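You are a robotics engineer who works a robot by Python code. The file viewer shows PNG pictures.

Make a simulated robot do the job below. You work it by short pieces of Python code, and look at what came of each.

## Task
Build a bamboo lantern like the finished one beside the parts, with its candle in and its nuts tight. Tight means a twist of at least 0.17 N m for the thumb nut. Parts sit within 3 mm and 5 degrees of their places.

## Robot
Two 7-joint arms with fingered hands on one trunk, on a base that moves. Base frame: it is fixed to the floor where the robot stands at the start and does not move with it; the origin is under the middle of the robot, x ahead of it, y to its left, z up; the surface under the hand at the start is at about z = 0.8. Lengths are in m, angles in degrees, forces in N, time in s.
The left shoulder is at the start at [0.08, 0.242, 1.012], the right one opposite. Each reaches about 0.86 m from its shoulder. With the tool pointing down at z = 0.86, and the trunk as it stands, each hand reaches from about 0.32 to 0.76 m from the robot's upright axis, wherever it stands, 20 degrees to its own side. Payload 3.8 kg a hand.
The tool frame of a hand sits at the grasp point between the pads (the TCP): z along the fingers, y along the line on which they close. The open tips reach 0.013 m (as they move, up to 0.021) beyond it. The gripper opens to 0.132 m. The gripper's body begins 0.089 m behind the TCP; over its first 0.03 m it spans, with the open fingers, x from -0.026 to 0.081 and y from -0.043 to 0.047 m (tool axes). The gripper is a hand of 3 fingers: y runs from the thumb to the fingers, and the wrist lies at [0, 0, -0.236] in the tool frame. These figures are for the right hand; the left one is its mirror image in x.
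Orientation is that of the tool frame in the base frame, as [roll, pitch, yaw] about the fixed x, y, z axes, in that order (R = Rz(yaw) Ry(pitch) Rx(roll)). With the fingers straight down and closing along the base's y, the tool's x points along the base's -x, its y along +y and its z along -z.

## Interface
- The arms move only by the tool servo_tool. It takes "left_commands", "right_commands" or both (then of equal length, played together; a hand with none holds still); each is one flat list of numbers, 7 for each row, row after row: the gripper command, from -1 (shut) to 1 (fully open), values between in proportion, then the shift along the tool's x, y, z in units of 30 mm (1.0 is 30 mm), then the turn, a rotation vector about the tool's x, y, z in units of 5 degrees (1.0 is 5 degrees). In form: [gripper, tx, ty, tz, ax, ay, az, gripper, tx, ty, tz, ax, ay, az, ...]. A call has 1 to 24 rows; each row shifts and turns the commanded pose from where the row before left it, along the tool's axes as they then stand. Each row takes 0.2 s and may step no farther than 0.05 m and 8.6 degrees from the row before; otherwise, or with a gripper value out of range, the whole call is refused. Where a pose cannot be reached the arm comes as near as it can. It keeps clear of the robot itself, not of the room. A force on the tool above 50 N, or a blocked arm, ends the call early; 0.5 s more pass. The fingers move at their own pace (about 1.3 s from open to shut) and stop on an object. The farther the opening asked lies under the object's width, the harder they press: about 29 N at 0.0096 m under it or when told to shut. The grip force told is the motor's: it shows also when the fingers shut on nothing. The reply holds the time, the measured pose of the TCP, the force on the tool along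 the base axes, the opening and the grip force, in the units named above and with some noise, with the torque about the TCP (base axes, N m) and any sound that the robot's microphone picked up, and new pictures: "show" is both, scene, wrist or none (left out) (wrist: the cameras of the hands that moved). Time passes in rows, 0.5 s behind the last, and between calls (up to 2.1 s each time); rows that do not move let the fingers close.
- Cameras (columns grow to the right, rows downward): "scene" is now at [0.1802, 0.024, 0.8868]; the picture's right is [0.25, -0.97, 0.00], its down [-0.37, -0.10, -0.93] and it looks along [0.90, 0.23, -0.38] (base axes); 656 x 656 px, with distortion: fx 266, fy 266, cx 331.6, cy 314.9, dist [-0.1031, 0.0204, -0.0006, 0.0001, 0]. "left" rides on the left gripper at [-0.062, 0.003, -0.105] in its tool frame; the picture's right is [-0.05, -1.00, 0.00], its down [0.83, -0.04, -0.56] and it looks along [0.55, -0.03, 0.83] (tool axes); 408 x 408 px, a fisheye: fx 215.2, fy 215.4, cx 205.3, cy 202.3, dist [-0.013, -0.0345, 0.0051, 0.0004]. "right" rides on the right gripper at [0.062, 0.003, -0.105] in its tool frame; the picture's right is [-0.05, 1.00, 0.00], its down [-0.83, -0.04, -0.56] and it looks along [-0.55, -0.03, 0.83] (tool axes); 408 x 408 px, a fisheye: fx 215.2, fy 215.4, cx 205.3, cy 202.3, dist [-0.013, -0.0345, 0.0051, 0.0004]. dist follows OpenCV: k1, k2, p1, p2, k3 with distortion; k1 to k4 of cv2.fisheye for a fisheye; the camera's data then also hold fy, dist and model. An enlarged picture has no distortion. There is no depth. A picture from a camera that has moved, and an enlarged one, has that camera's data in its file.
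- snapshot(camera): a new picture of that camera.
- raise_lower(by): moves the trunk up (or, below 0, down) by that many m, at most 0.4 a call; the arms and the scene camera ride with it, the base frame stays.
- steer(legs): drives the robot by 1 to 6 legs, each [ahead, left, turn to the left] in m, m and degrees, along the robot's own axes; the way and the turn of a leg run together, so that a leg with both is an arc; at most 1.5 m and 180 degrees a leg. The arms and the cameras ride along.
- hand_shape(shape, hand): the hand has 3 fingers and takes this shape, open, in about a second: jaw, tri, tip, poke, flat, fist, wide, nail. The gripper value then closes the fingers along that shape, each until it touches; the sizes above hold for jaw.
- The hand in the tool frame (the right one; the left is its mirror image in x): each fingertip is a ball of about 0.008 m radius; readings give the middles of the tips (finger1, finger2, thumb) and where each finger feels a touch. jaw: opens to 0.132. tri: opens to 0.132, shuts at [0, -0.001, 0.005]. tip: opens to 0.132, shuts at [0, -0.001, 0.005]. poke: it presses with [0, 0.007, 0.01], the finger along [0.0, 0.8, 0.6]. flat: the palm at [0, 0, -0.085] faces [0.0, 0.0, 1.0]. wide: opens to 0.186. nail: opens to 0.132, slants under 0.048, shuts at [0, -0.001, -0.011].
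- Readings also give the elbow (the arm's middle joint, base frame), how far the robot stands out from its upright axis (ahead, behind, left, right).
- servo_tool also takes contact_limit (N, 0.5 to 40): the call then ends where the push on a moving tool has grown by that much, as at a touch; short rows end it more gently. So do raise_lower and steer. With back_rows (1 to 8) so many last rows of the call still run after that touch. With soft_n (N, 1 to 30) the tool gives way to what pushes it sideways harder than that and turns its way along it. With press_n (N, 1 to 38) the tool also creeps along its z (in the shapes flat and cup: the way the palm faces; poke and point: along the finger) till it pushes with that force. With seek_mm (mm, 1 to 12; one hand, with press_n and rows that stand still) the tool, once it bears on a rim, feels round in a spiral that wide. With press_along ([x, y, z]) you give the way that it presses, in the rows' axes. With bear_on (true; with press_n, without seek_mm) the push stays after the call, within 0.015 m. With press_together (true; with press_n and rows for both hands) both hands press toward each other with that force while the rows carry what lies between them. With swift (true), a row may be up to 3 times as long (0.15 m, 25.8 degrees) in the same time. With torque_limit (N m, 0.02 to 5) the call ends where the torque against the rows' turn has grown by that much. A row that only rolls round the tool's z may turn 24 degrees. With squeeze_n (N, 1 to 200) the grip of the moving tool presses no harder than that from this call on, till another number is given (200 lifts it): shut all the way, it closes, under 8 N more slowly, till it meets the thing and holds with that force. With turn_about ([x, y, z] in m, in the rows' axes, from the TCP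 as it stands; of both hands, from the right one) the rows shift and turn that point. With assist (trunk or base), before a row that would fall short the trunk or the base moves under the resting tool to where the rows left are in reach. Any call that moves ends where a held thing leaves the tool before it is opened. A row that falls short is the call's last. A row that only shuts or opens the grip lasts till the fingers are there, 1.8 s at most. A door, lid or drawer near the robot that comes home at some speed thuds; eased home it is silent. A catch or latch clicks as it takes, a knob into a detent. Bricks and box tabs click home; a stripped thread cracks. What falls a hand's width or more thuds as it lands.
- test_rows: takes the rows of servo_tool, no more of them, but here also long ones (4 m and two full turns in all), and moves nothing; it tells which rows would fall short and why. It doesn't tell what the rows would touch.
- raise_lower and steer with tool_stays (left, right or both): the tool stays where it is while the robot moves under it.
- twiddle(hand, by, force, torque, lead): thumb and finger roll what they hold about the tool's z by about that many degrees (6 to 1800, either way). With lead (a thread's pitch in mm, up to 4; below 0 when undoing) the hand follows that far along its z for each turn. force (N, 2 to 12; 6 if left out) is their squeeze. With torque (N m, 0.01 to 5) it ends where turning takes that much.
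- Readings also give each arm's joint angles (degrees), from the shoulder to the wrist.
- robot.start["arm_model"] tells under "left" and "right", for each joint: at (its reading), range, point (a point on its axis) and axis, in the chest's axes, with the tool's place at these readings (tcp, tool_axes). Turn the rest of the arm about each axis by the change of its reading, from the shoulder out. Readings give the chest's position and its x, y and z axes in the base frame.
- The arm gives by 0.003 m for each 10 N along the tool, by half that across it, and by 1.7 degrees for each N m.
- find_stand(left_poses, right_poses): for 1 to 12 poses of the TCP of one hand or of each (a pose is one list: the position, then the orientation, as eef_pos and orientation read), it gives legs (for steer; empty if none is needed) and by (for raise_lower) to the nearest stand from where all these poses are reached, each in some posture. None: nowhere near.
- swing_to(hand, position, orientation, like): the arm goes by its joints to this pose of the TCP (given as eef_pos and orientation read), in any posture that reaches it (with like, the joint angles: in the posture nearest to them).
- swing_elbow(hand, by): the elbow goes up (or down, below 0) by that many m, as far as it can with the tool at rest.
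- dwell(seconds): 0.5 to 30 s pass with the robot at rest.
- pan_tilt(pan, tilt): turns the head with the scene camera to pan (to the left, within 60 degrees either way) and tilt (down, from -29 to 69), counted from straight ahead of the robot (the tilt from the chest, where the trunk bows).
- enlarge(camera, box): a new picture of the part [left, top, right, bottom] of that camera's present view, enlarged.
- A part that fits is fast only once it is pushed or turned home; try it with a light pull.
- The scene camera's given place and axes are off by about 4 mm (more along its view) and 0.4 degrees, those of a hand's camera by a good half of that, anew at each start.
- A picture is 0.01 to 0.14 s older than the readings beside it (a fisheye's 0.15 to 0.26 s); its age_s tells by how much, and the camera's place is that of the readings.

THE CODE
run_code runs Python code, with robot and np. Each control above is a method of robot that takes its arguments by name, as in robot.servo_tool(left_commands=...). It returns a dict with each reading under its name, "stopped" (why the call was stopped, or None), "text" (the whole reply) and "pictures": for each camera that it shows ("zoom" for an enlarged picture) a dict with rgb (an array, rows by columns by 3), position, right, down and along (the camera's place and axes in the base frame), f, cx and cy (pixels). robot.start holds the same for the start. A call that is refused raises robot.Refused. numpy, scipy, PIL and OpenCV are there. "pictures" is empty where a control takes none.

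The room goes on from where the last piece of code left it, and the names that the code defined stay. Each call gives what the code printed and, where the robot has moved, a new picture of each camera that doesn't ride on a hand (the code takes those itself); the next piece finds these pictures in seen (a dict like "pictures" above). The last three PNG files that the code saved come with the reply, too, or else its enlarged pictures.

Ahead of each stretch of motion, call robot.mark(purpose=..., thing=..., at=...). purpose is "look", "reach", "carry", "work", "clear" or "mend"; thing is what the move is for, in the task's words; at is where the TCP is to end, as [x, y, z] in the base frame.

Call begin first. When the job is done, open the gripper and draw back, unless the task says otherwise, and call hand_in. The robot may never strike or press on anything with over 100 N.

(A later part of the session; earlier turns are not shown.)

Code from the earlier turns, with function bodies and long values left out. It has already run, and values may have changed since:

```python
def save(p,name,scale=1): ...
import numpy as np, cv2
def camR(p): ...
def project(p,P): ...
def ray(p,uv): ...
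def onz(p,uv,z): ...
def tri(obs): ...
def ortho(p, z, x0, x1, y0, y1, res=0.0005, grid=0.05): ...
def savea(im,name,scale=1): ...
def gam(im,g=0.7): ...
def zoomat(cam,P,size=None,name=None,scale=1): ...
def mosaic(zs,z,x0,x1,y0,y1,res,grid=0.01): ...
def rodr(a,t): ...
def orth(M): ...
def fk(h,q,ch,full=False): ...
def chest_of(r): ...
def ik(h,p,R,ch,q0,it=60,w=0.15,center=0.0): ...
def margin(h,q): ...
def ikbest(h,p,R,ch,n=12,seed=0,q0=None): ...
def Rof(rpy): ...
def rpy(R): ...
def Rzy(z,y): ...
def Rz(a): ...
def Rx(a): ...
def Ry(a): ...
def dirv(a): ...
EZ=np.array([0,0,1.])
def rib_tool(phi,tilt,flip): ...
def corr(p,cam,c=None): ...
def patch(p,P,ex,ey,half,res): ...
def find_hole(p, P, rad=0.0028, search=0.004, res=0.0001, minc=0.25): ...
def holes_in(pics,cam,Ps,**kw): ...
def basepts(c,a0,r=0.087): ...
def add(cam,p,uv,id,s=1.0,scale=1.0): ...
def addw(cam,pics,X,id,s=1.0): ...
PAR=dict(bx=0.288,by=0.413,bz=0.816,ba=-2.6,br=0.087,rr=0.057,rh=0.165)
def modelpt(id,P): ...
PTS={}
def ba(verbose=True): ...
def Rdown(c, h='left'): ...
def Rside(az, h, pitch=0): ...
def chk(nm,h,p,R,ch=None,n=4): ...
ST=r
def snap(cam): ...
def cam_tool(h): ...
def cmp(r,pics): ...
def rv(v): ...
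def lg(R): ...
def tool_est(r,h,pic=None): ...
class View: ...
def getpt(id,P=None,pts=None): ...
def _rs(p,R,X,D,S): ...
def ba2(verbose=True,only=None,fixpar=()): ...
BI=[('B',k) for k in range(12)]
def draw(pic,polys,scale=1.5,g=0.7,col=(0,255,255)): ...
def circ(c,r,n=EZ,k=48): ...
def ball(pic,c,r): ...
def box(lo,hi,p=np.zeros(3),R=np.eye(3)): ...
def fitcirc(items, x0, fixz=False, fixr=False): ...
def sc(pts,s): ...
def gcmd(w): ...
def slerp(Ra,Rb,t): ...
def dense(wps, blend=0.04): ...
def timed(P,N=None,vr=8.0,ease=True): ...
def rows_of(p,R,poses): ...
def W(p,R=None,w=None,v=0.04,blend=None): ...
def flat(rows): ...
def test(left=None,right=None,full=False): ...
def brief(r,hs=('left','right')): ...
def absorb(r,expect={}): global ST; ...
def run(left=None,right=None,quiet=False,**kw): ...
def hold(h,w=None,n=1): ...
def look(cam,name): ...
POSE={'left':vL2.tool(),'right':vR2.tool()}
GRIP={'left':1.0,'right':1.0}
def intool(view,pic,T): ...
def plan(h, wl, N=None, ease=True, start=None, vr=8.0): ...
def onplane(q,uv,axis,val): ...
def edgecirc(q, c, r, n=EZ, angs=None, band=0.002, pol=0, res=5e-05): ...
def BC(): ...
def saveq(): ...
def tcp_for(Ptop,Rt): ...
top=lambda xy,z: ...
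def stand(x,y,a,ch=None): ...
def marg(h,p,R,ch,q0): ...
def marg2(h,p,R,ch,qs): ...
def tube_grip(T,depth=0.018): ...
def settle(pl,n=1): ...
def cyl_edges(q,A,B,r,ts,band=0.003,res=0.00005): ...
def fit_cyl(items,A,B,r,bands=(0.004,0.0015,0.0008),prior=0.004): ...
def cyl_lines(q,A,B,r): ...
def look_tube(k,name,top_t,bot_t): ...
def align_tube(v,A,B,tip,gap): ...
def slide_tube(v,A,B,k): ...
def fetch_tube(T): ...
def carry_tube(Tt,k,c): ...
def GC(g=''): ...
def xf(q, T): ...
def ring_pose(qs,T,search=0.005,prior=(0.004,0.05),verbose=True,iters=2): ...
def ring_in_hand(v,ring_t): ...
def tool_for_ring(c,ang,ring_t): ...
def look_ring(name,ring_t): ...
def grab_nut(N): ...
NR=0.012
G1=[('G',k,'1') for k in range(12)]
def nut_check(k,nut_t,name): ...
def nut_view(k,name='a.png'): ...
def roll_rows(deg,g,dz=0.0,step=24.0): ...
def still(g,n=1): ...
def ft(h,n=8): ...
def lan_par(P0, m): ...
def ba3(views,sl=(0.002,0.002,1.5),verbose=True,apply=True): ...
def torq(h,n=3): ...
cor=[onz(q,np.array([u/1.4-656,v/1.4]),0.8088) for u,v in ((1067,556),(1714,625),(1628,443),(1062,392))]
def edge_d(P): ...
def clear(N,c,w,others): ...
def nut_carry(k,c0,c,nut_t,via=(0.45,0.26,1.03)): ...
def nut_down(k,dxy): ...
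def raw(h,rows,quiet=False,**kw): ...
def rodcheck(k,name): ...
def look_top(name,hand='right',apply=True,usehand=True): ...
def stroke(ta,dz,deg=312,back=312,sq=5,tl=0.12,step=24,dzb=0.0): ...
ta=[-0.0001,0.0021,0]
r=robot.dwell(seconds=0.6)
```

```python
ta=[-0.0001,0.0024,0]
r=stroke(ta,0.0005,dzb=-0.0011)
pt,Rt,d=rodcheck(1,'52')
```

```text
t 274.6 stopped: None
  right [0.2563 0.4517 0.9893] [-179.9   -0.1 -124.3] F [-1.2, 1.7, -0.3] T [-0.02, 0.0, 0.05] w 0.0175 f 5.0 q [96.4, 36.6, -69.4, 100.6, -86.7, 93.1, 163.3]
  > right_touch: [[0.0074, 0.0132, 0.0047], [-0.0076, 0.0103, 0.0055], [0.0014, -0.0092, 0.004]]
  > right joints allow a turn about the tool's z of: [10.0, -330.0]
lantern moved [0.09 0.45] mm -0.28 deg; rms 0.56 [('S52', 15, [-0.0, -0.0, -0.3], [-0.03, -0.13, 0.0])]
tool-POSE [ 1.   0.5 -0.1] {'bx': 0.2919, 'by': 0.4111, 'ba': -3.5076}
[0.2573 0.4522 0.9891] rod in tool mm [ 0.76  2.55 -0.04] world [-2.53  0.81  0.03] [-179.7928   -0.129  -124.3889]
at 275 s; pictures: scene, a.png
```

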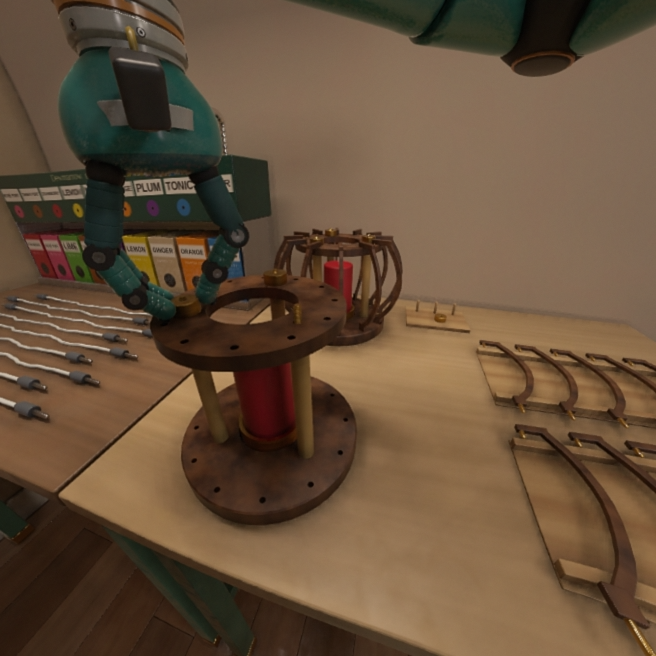

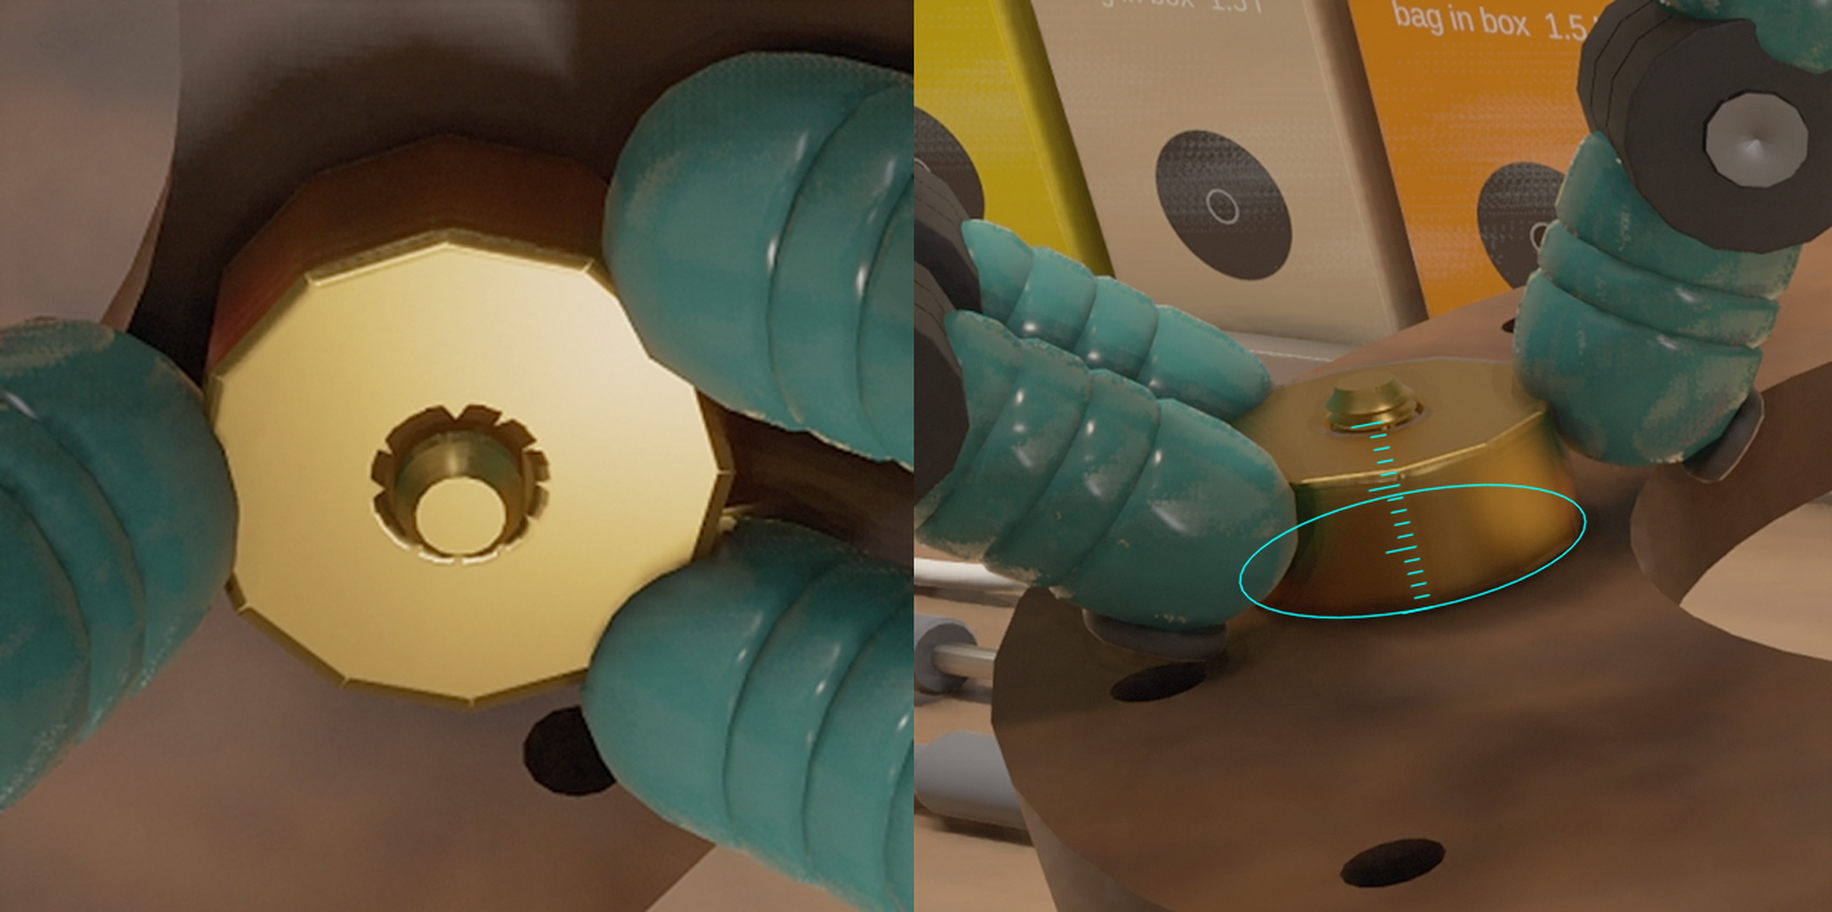

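```python
ta=[0.0002,0.0023,0]
r=stroke(ta,0.0006,deg=168,sq=6,tl=0.1)
r=raw('right',still(-1.0,1)+roll_rows(138,-1.0,step=6,dz=0.0002),squeeze_n=16,torque_limit=0.2,turn_about=ta); print(r['right_fingertips'])
pt,Rt,d=rodcheck(1,'53')
```

```text
t 281.3 stopped: None
  right [0.2533 0.4546 0.9891] [-180.   -0.   20.] F [0.4, 1.3, 1.1] T [0.0, -0.03, 0.08] w 0.0159 f 6.1 q [95.2, 35.5, -67.7, 100.3, -88.0, 94.4, 19.3]
  > right_touch: [[0.0069, 0.0123, 0.0051], [-0.0085, 0.0098, 0.0049], [0.0027, -0.0091, 0.0034]]
  > right joints allow a turn about the tool's z of: [150.0, -190.0]
t 287.0 stopped: stopped in row 21 (right hand): the torque grew by the amount asked; the commanded pose is now the measured one
  right [0.2552 0.452  0.9938] [180.    0.  -95.3] F [-2.0, -1.6, 1.3] T [0.0, 0.0, -0.02] w 0.012 f 16.6 q [96.5, 36.6, -68.6, 100.8, -86.6, 93.7, 134.5]
  > right_touch: [[0.0071, 0.0094, 0.0124], [-0.008, 0.0108, 0.0117], [0.0, -0.0113, 0.0109]]
  > right joints allow a turn about the tool's z of: [40.0, -300.0]
  > stopped in row 21 (right hand): the torque grew by the amount asked; the commanded pose is now the measured one
[[0.0127, 0.0111, 0.0052], [-0.0118, 0.012, 0.0058], [-0.0004, -0.01, 0.0025]]
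lantern moved [-0.47  0.18] mm -0.2 deg; rms 0.43 [('S53', 16, [0.0, -0.0, -0.3], [-0.0, -0.07, -0.0])]
lantern moved [0. 0.] mm 0.0 deg; rms 2.94 [('H53', 6, [-0.2, -0.7, -0.4], [0.27, 0.02, -1.02])]
tool-POSE [-0.1 -1.  -0.6] {'bx': 0.2914, 'by': 0.4112, 'ba': -3.7107}
[0.2551 0.4509 0.9933] rod in tool mm [-2.28  0.92  4.12] world [-0.67  2.39 -4.11] [179.9396   0.3081 -96.293 ]
at 287 s; pictures: scene, a.png
```

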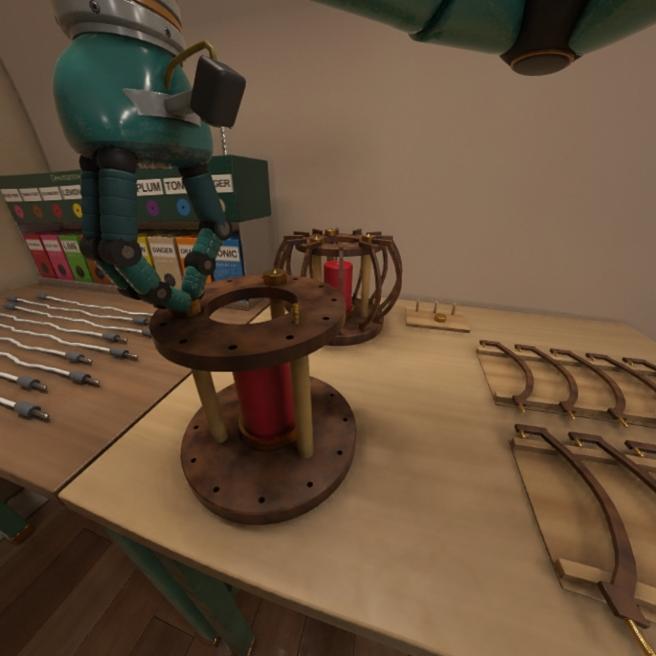

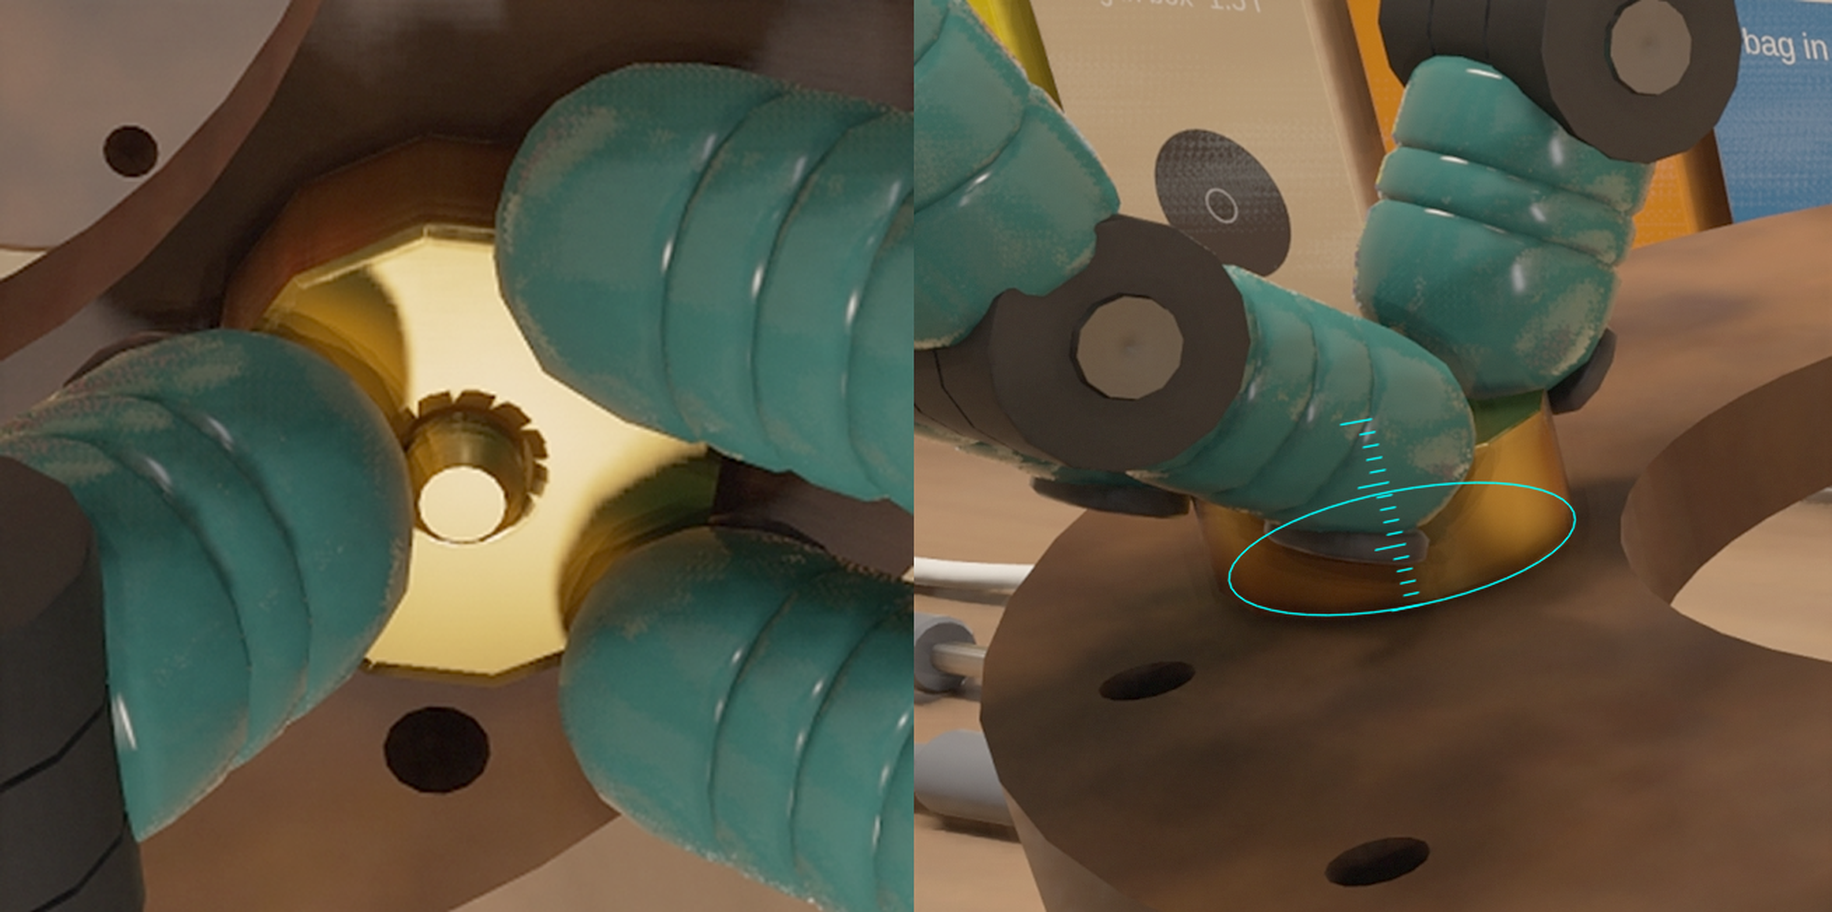

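```python
r=raw('right',roll_rows(12,-1.0,step=1.5),torque_limit=0.22,turn_about=[-0.0005,0.0015,0]); print(r['right_fingertips'])
pt,Rt,d=rodcheck(1,'54')
```

```text
t 289.8 stopped: None
  right [0.255  0.4516 0.9942] [-179.9   -0.  -107.2] F [0.6, -0.9, 3.2] T [0.01, -0.05, 0.18] w 0.0115 f 16.1 q [96.7, 36.6, -68.9, 100.7, -86.4, 93.7, 146.4]
  > right_touch: [[0.0073, 0.0085, 0.0136], [-0.0098, 0.0112, 0.0111], [-0.002, -0.0113, 0.0114]]
  > right joints allow a turn about the tool's z of: [20.0, -310.0]
[[0.0118, 0.01, 0.0038], [-0.0119, 0.0135, 0.0055], [-0.0004, -0.01, 0.0025]]
lantern moved [-0.11  0.99] mm -0.56 deg; rms 0.41 [('S54', 16, [0.0, -0.1, -0.1], [-0.0, -0.07, -0.0])]
lantern moved [-0. -0.] mm -0.0 deg; rms 2.62 [('H54', 5, [0.7, 1.5, -0.5], [-0.3, -0.06, 0.8])]
tool-POSE [ 0.8  1.4 -0.4] {'bx': 0.2913, 'by': 0.4122, 'ba': -4.2677}
[0.2558 0.453  0.9937] rod in tool mm [-1.3   1.5   4.55] world [-1.06  1.64 -4.57] [-179.7372   -0.3236 -106.3913]
at 290 s; pictures: scene, a.png
```

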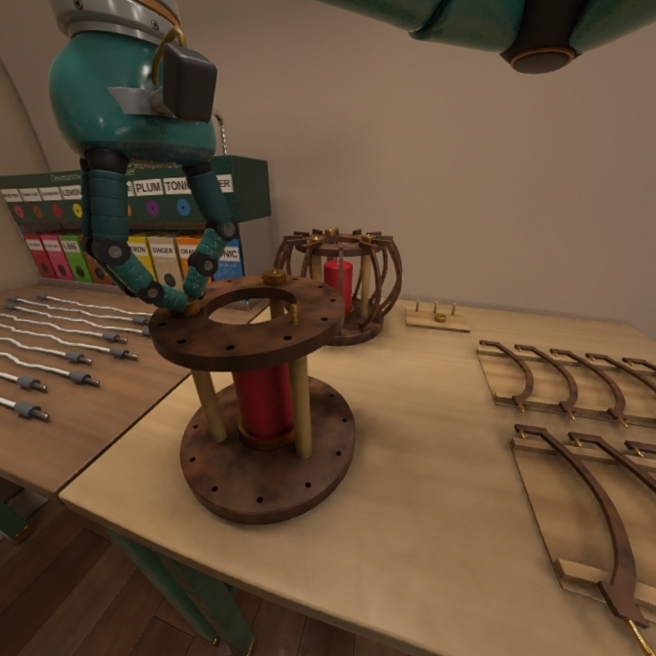

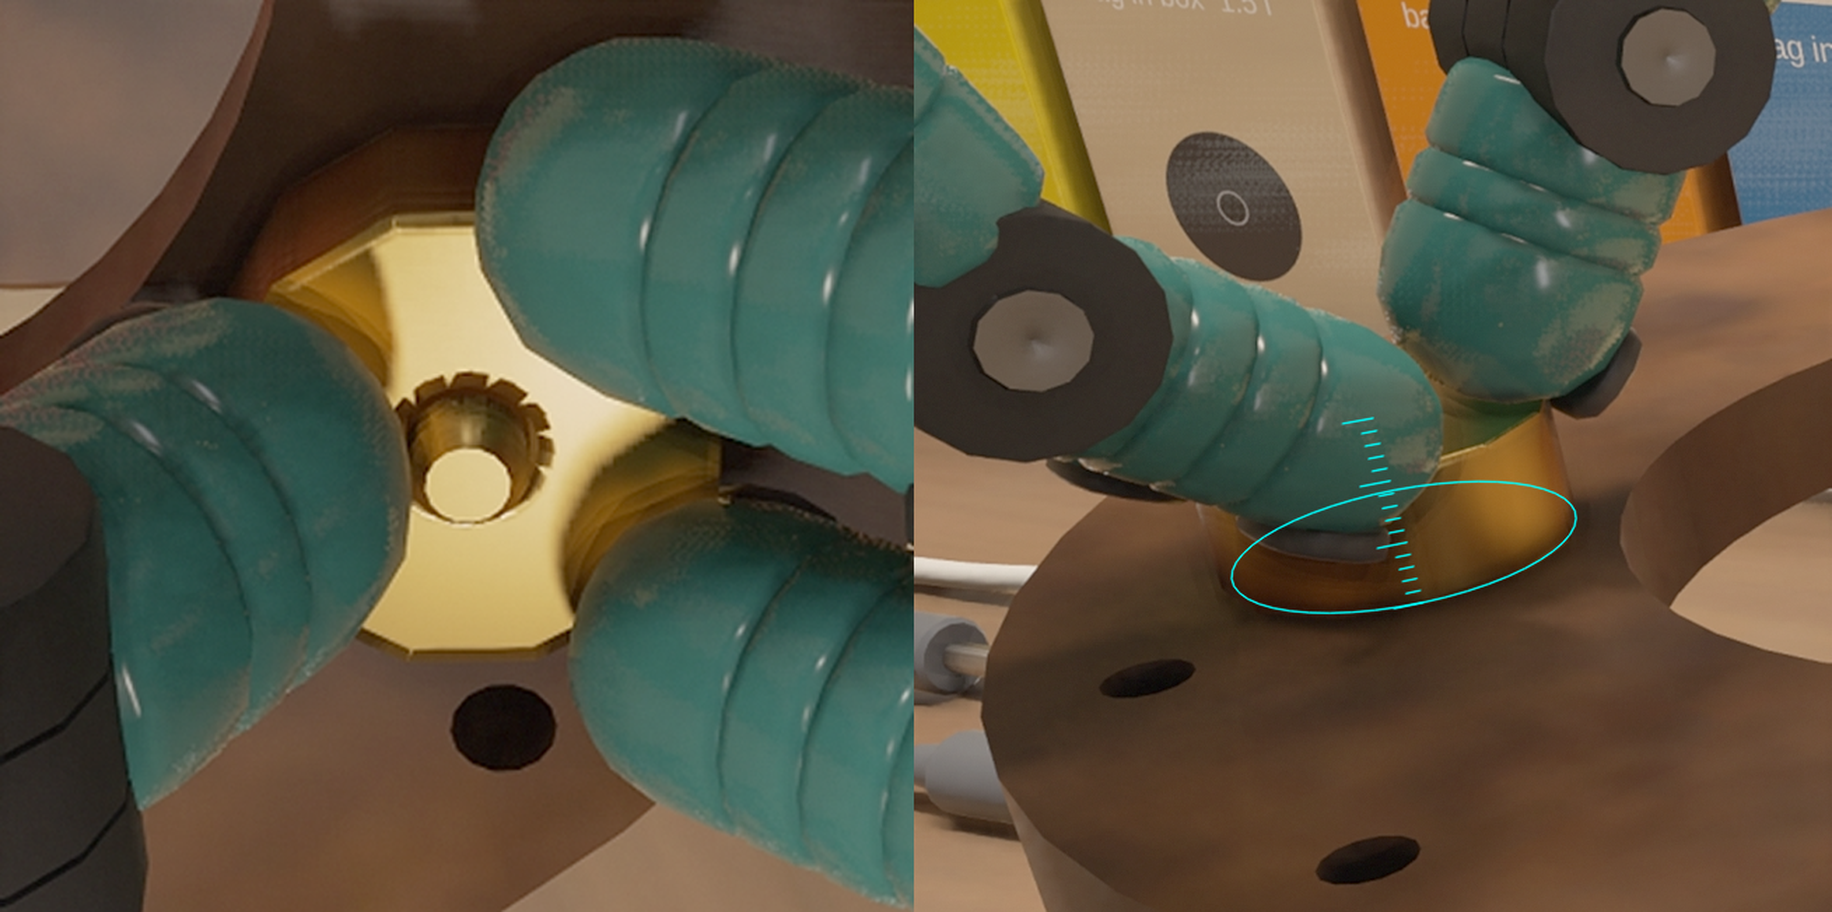

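```python
def nut_angle(k):
    # angle of the 12-gon (mod 30, from above) from the hand picture, in the lantern's frame
    v=look('right','tmp'); P=getpt(('RT',k))*[1,1,0]+(PAR['gz1']+0.0108)*EZ; z=v.fix(v.zoom(P,70)); return v,z,P
rows=[[-1,0,0,0.0015/0.03,0,0,0]]+still(-1.0,2)+roll_rows(19.5,-1.0,step=1.5)
r=raw('right',rows,squeeze_n=24,torque_limit=0.10,turn_about=[-0.0005,0.0015,0]); print(r['right_fingertips'])
pt,Rt,d=rodcheck(1,'55')
```

```text
t 293.9 stopped: None
  right [0.2541 0.4512 0.9937] [ 179.9   -0.  -126.3] F [-4.0, -4.3, 6.5] T [0.09, 0.01, 0.19] w 0.0116 f 23.8 q [96.9, 36.7, -69.1, 100.9, -86.1, 93.2, 165.5]
  > right_touch: [[0.0067, 0.0027, 0.0112], [-0.0089, 0.0129, 0.0114], [-0.0047, -0.0098, 0.0114]]
  > right joints allow a turn about the tool's z of: [0.0, -330.0]
[[0.0114, 0.0048, 0.0021], [-0.0119, 0.0135, 0.0055], [-0.0002, -0.0092, 0.0013]]
lantern moved [-0.09  0.46] mm -0.39 deg; rms 0.35 [('S55', 16, [0.0, -0.0, -0.3], [0.01, -0.09, -0.0])]
lantern moved [-0. -0.] mm -0.0 deg; rms 2.00 [('H55', 5, [1.7, 1.5, 0.3], [-0.12, 0.19, 0.41])]
tool-POSE [0.9 1.6 1.2] {'bx': 0.2912, 'by': 0.4127, 'ba': -4.6542}
[0.2551 0.4528 0.9949] rod in tool mm [-2.09  1.57  5.76] world [-0.09  2.6  -5.76] [ 179.7944   -0.2164 -125.7033]
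at 294 s; pictures: scene, a.png
```

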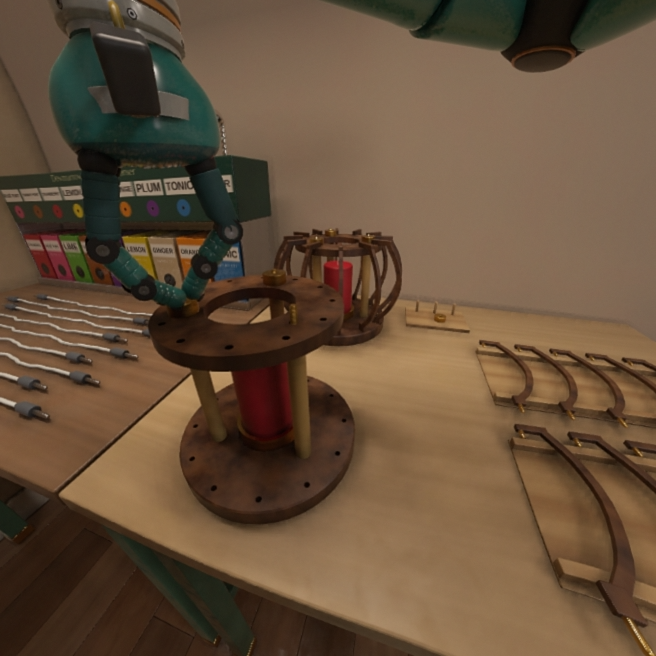

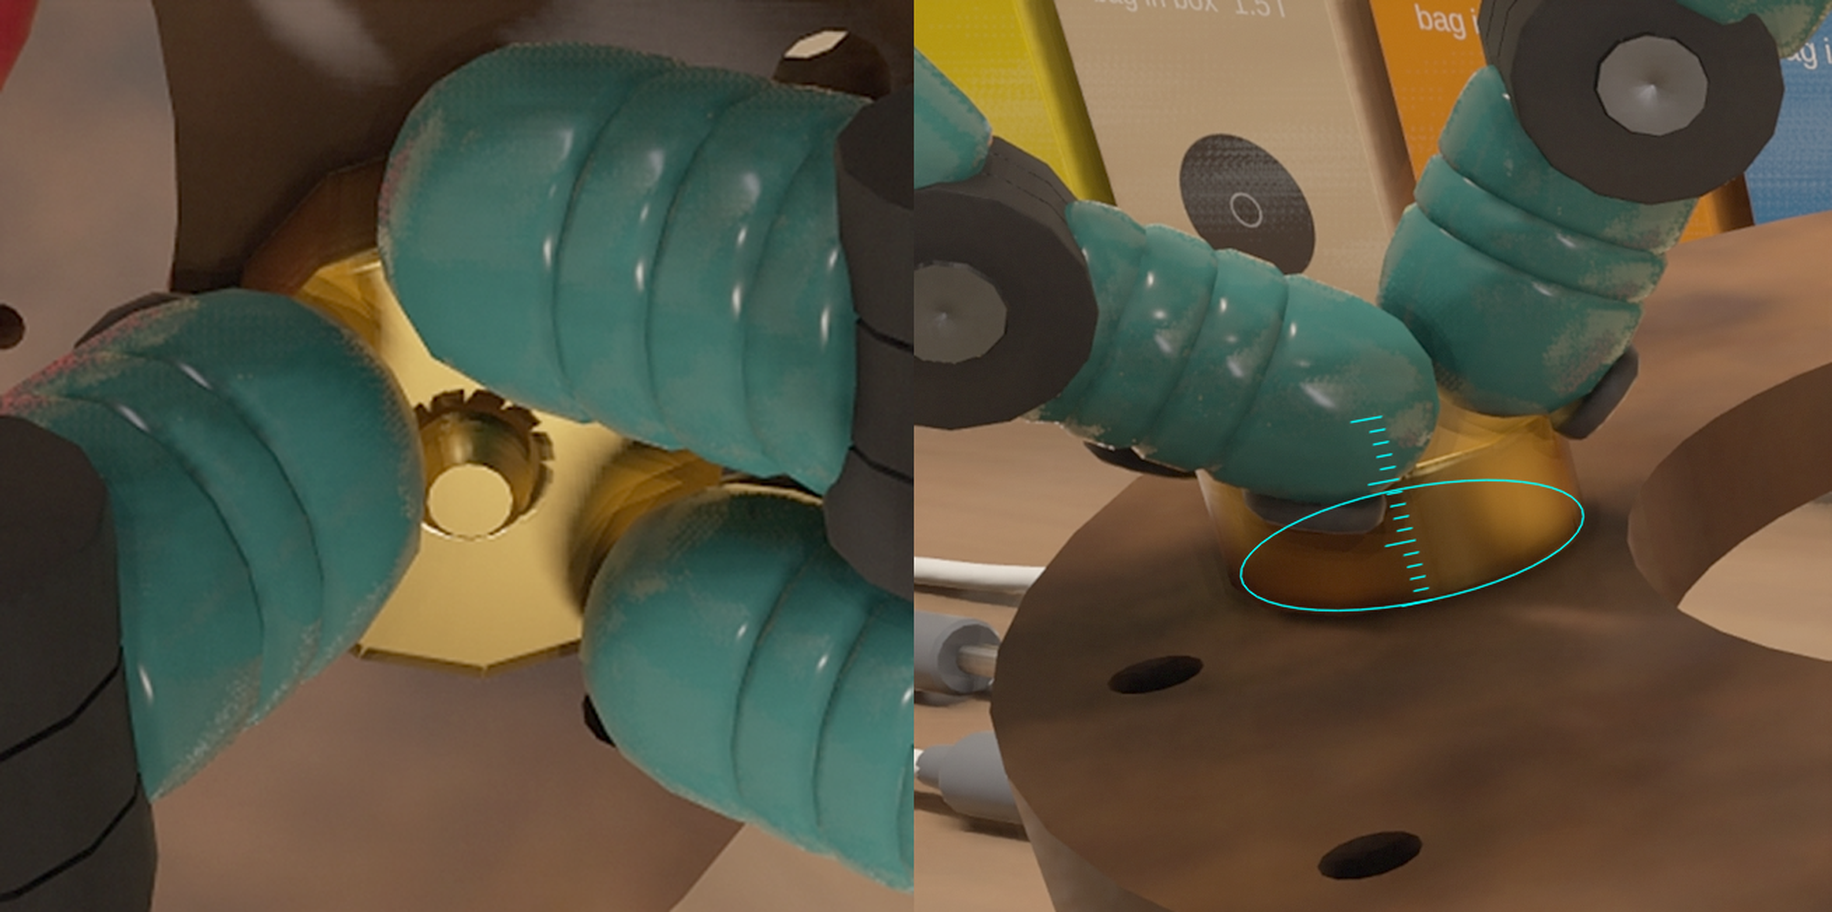

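```python
RN=Rdown(0,'right'); N=PTS['N1']; pg=N-RN[:,1]*0.0022
robot.mark(purpose='clear',thing='thumb nut',at=[0.255,0.452,1.025])
r=raw('right',still(gcmd(0.033),1),quiet=True); absorb(r,{'right':None}); print(POSE['right'][0],r['right_ft_force'])
p,R=POSE['right']
pl=settle(plan('right',[W(p+0.035*EZ,v=0.02,blend=0.02),W([0.45,0.27,1.03],Rdown(-40,'right'),blend=0.08),W([pg[0]-0.008,pg[1]-0.004,0.885],RN,blend=0.025),W([pg[0],pg[1],0.842],v=0.015)]),3)
print(len(pl),test(right=pl))
robot.mark(purpose='reach',thing='thumb nut',at=[pg[0],pg[1],0.823])
r=run(right=pl)
v=look('right','R56'); z=v.zoom(N,130); vs=look('scene','S56'); zs=vs.zoom(N+0.02*EZ,60); print(v.tool()[0],pg)
savea(np.hstack([draw(v.fix(z),[circ(N,NR),N,np.array(cor+cor[:1])],1.6)[:652],draw(vs.fix(zs),[circ(N,NR)],1.0)[:652]]),'a.png',1.4)
ims=[]
for k in (0,1):
    P=getpt(('RT',k))*[1,1,0]+PAR['gz1']*EZ; zz=vs.zoom(P+0.007*EZ,45 if k==0 else 55); ims.append(draw(vs.fix(zz),[P+0.011*EZ+NR*dirv(a) for a in (194.3-2.8,224.3-2.8,254.3-2.8)] if k==0 else [],1.0)[:652])
savea(np.hstack(ims),'b.png',1.2)
```

```text
[0.2535 0.4516 0.9952] [0.3, -1.1, -0.8]
rows 26 | every row is in reach
26 True
t 301.4 stopped: None
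  right [0.6721 0.2281 0.8394] [179.6  -0.3  -0.8] F [0.5, -0.2, -0.5] T [-0.04, 0.02, 0.01] w 0.0349 f 0.1 q [67.3, 63.4, -62.2, 57.9, -93.6, 79.5, -36.4]
  > left_mean force: [0.1, -0.39, -0.25]
  > right_mean force: [0.25, 0.24, -0.27]
  > right joints allow a turn about the tool's z of: [210.0, -130.0]
[0.6724 0.2278 0.839 ] [0.6723 0.2336 0.8197]
at 301 s; pictures: scene, a.png, b.png
```

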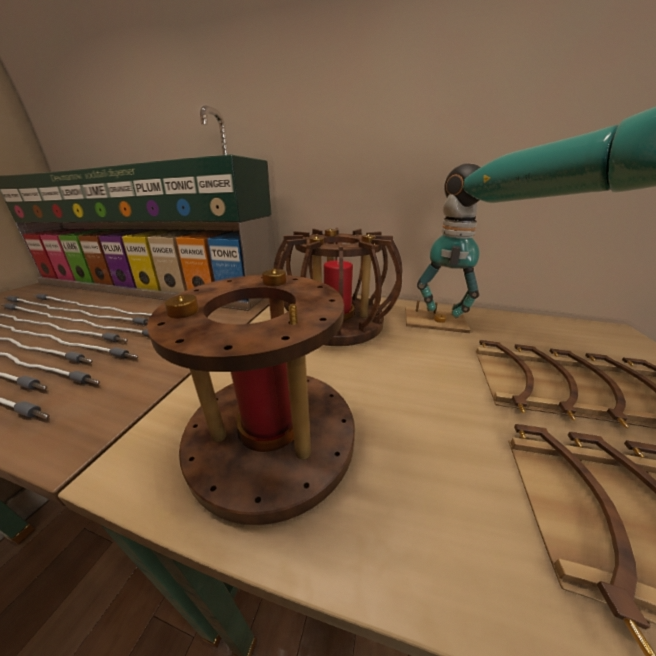

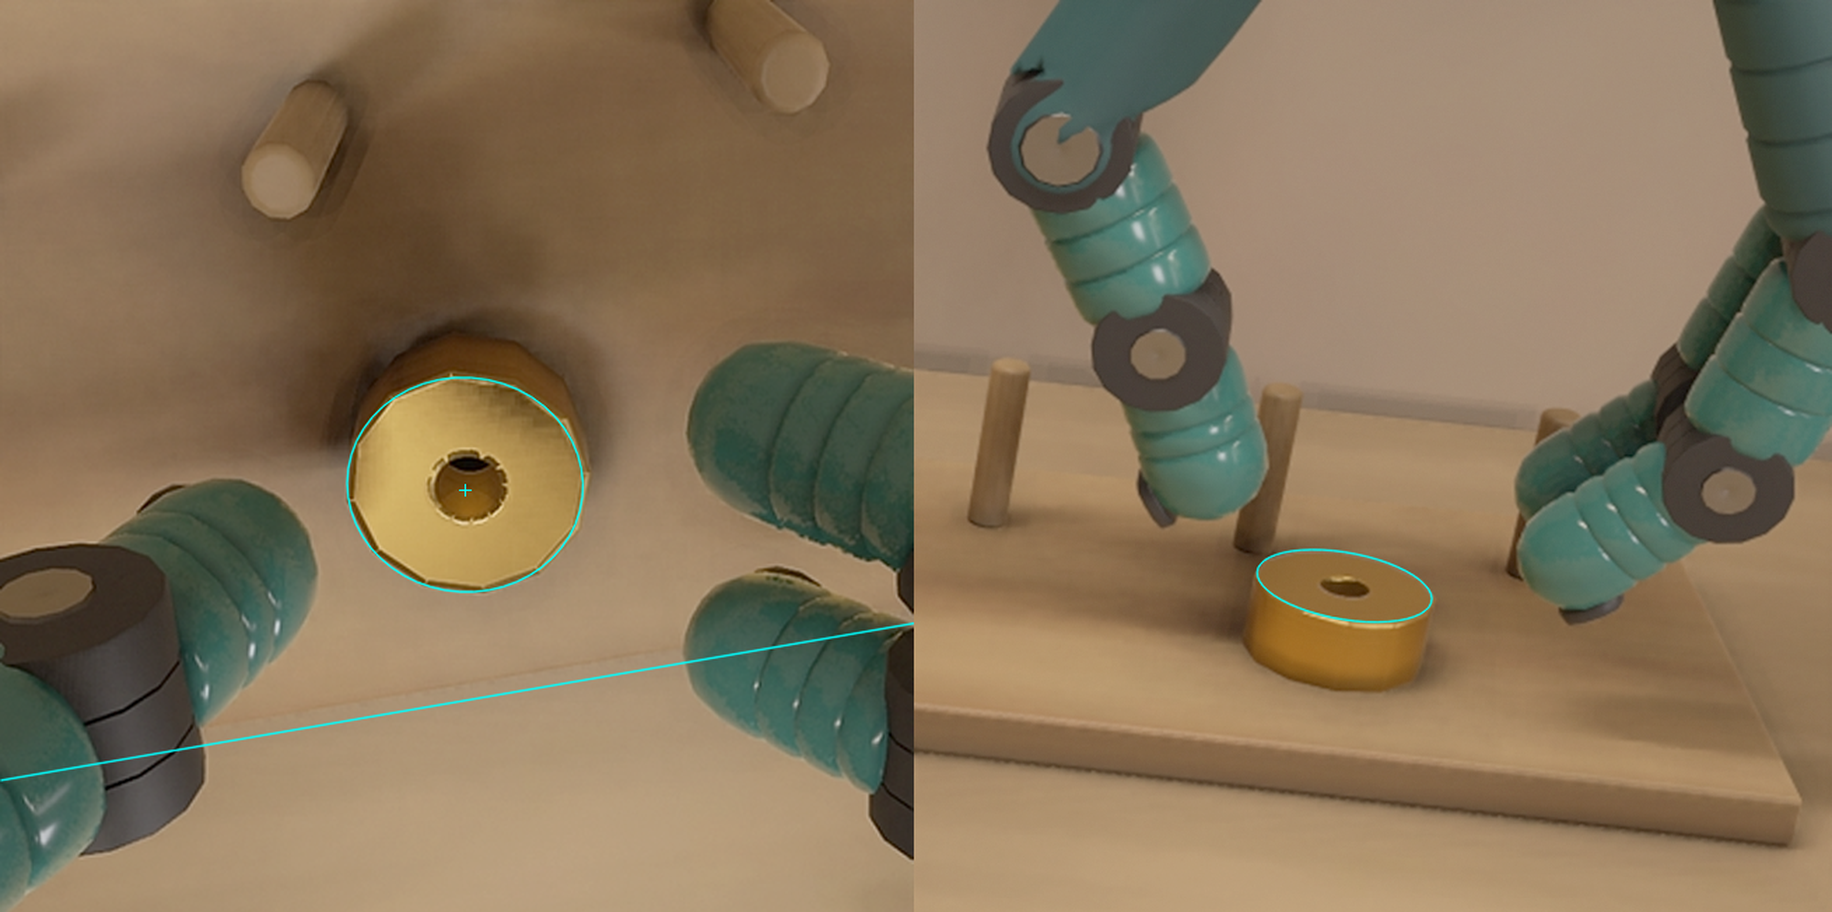

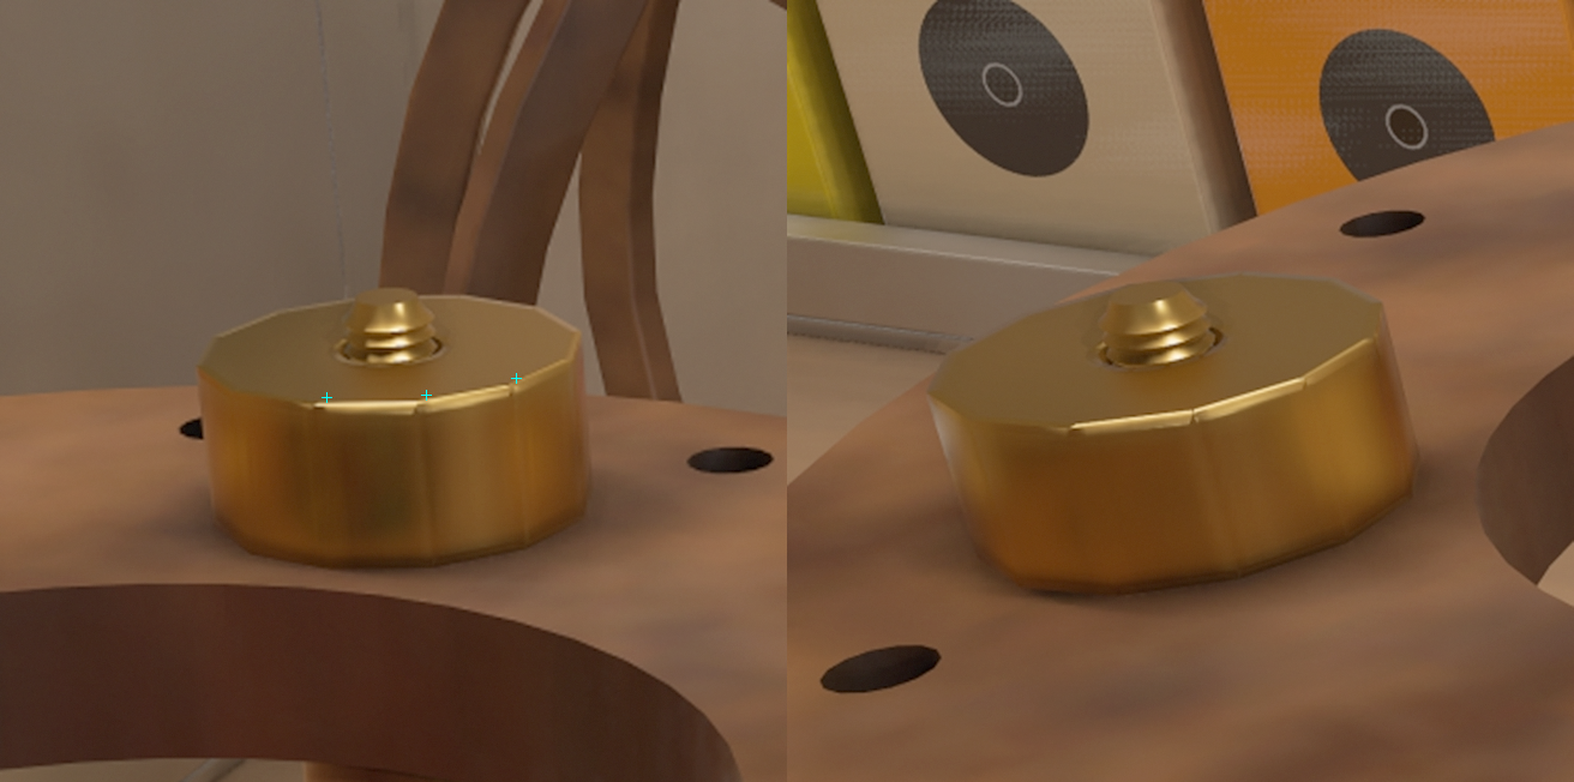

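```python
g=GRIP['right']; p0=POSE['right'][0]; q=pg+[0,-0.0001,0]
pl=[(np.array([q[0],p0[1]+0.65*(q[1]-p0[1]),0.8375]),RN,g)]+[(np.array([q[0],q[1],z]),RN,g) for z in (0.834,0.829,0.8255,0.8238,0.8238)]
r=run(right=pl,contact_limit=2.5)
r=raw('right',still(-1.0,3),squeeze_n=8); print(r['right_fingertips'])
v=look('right','R57'); z=v.zoom(N,100); vs=look('scene','S57'); zs=vs.zoom(N+0.01*EZ,50)
savea(np.hstack([draw(v.fix(z),[circ(N,NR),N],1.6)[:652],draw(vs.fix(zs),[circ(N,NR)],1.0)[:652]]),'a.png',1.4)
```

```text
t 302.8 stopped: None
  right [0.6721 0.2335 0.8236] [-179.9    0.3    0.2] F [0.6, 0.6, 0.2] T [0.0, -0.07, -0.01] w 0.0349 f 0.1 q [66.7, 61.3, -62.3, 55.0, -93.4, 78.2, -38.9]
  > right joints allow a turn about the tool's z of: [210.0, -130.0]
t 304.5 stopped: None
  right [0.6719 0.2334 0.8235] [-179.9    0.3    0.3] F [0.3, 0.7, 0.3] T [-0.03, 0.02, -0.02] w 0.0177 f 6.5 q [66.7, 61.3, -62.3, 55.0, -93.4, 78.2, -38.9]
  > left_mean force: [0.07, -0.01, 0.01]
  > right_mean force: [0.16, -0.28, 0.32]
  > right_touch: [[0.0098, 0.0114, 0.0051], [-0.0082, 0.011, 0.0046], [-0.0008, -0.0109, 0.005]]
  > right joints allow a turn about the tool's z of: [210.0, -130.0]
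[[0.0123, 0.0175, 0.0055], [-0.0128, 0.0165, 0.0049], [-0.0007, -0.018, 0.0042]]
at 305 s; pictures: scene, a.png
```

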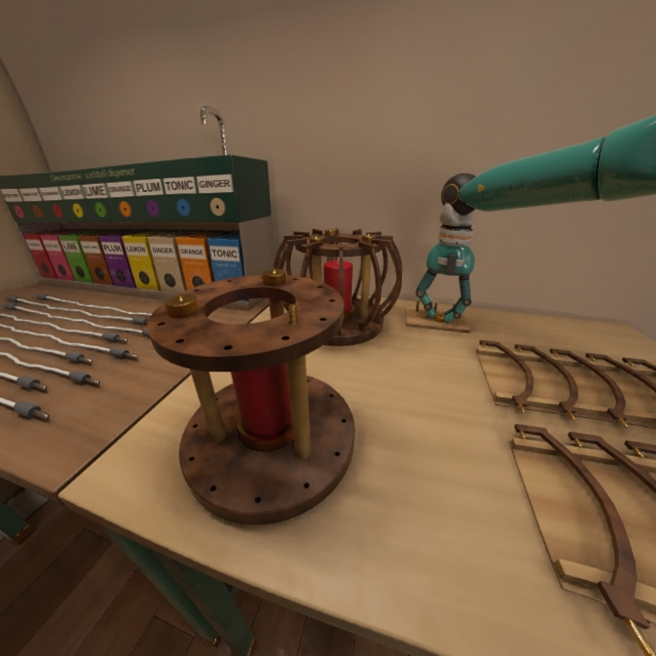

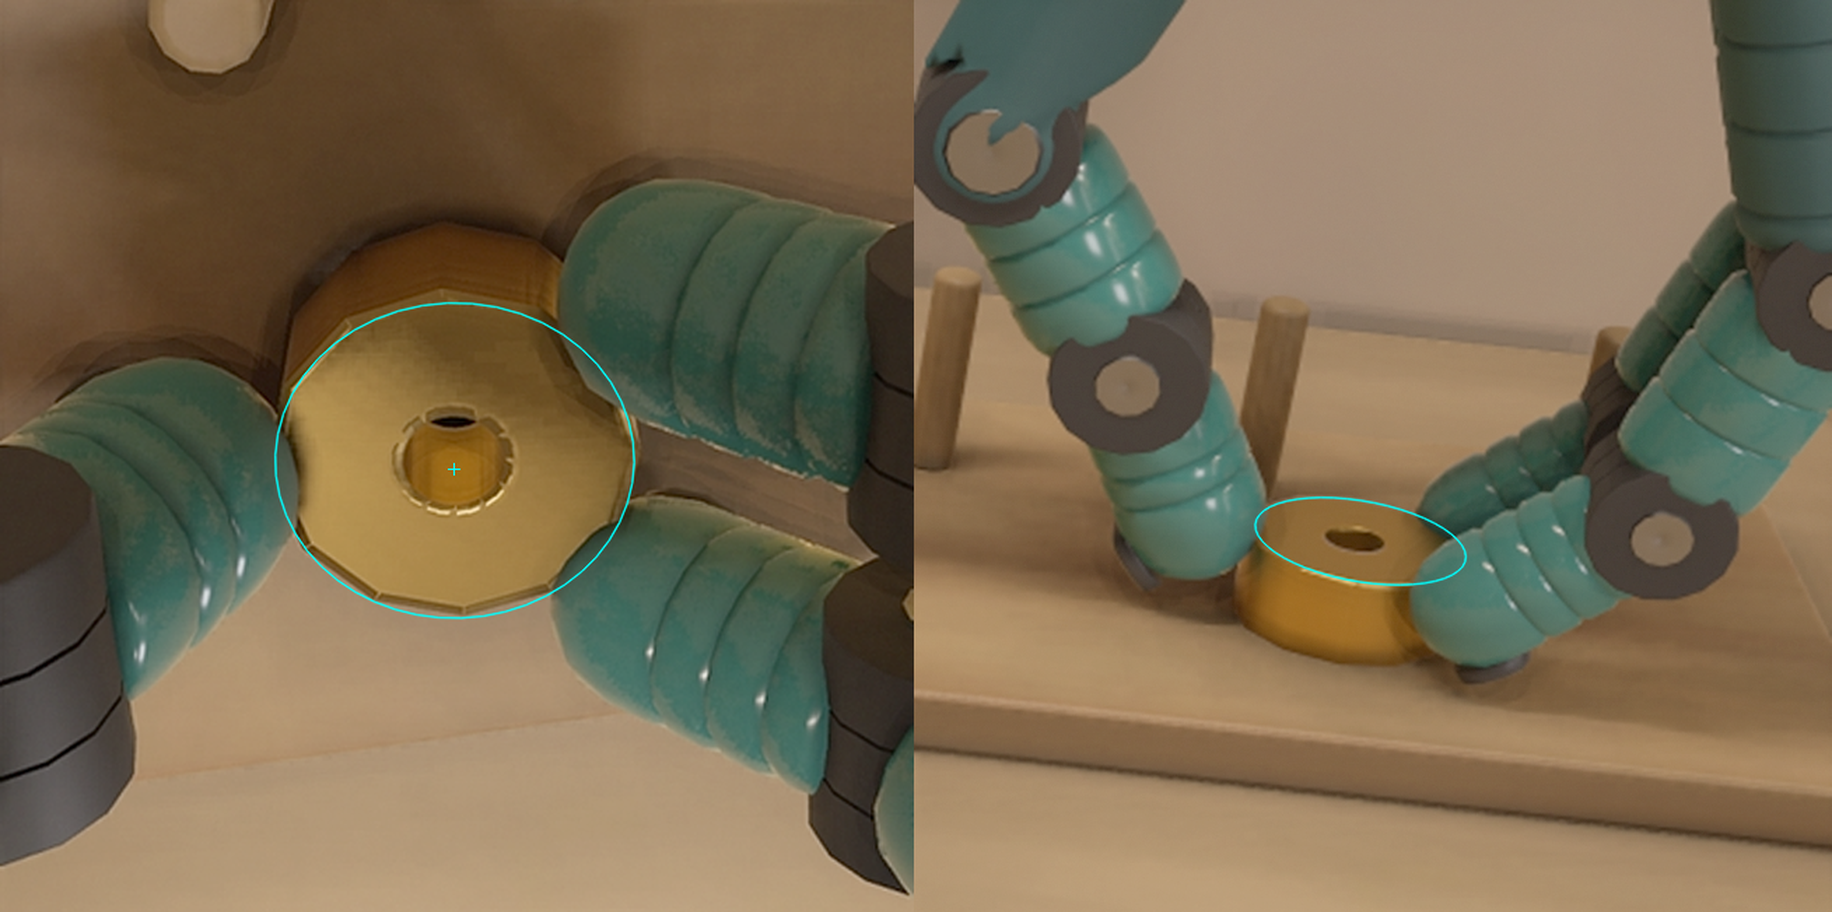

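```python
pt,Rt=v.tool(); X=onz(v.fix(z),np.array([455,460])/1.4/1.6,0.8197); nut_t=Rt.T@(X-pt); print('nut_t',nut_t)
ch=chest_of(ST); qq=ik('right',getpt(('RT',2))+0.02*EZ,Rdown(180,'right'),ch,np.array([92,45,-65,105,-88,95,-148.])); print(qq)
ok=nut_carry(2,0,180,nut_t,via=(0.45,0.25,1.02))
if ok: v,vs,X,zh,zs=nut_check(2,nut_t,'58')
```

```text
nut_t [0.0011 0.0021 0.0034]
(array([  91.3457,   50.69  ,  -62.3446,  120.1528,  -83.1904,   96.4339, -135.8805]), np.float64(7.069033009340742e-05), np.float64(0.00475532048073436))
t 306.0 stopped: None
  right [0.6719 0.2332 0.8476] [-179.9    0.3    0.3] F [0.2, -0.2, 0.2] T [-0.03, 0.01, 0.03] w 0.0183 f 7.9 q [68.2, 63.4, -61.8, 57.5, -92.9, 80.5, -37.9]
  > right_touch: [[0.0085, 0.01, 0.0051], [-0.0078, 0.0092, 0.0053], [0.0008, -0.0114, 0.0053]]
  > right joints allow a turn about the tool's z of: [210.0, -130.0]
30
rows 30 | every row is in reach
t 312.5 stopped: None
  right [0.2734 0.3588 1.0094] [180.    0.1 179.8] F [-0.2, 0.4, -0.6] T [-0.02, 0.0, 0.01] w 0.0182 f 7.6 q [90.2, 50.0, -60.7, 120.1, -84.0, 98.0, -135.3]
  > left_mean force: [-0.13, 0.03, 0.04]
  > right_mean force: [0.06, 0.22, -0.18]
  > right_touch: [[0.0093, 0.0101, 0.0049], [-0.0078, 0.0096, 0.0046], [0.0009, -0.0106, 0.005]]
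  > right joints allow a turn about the tool's z of: [310.0, -30.0]
lantern moved [0.02 0.42] mm -0.17 deg; rms 0.55 [('S58', 15, [-0.0, -0.0, -0.2], [0.01, -0.09, -0.0])]
lantern moved [ 0. -0.] mm 0.0 deg; rms 0.39 [('H58', 6, [-0.1, 0.0, 0.6], [0.09, 0.0, -0.09])]
tool-POSE [0.3 1.5 0. ] {'bx': 0.2912, 'by': 0.4131, 'ba': -4.8239}
nut-tip mm [0.42 1.92 5.85]
at 313 s; pictures: scene, a.png
```

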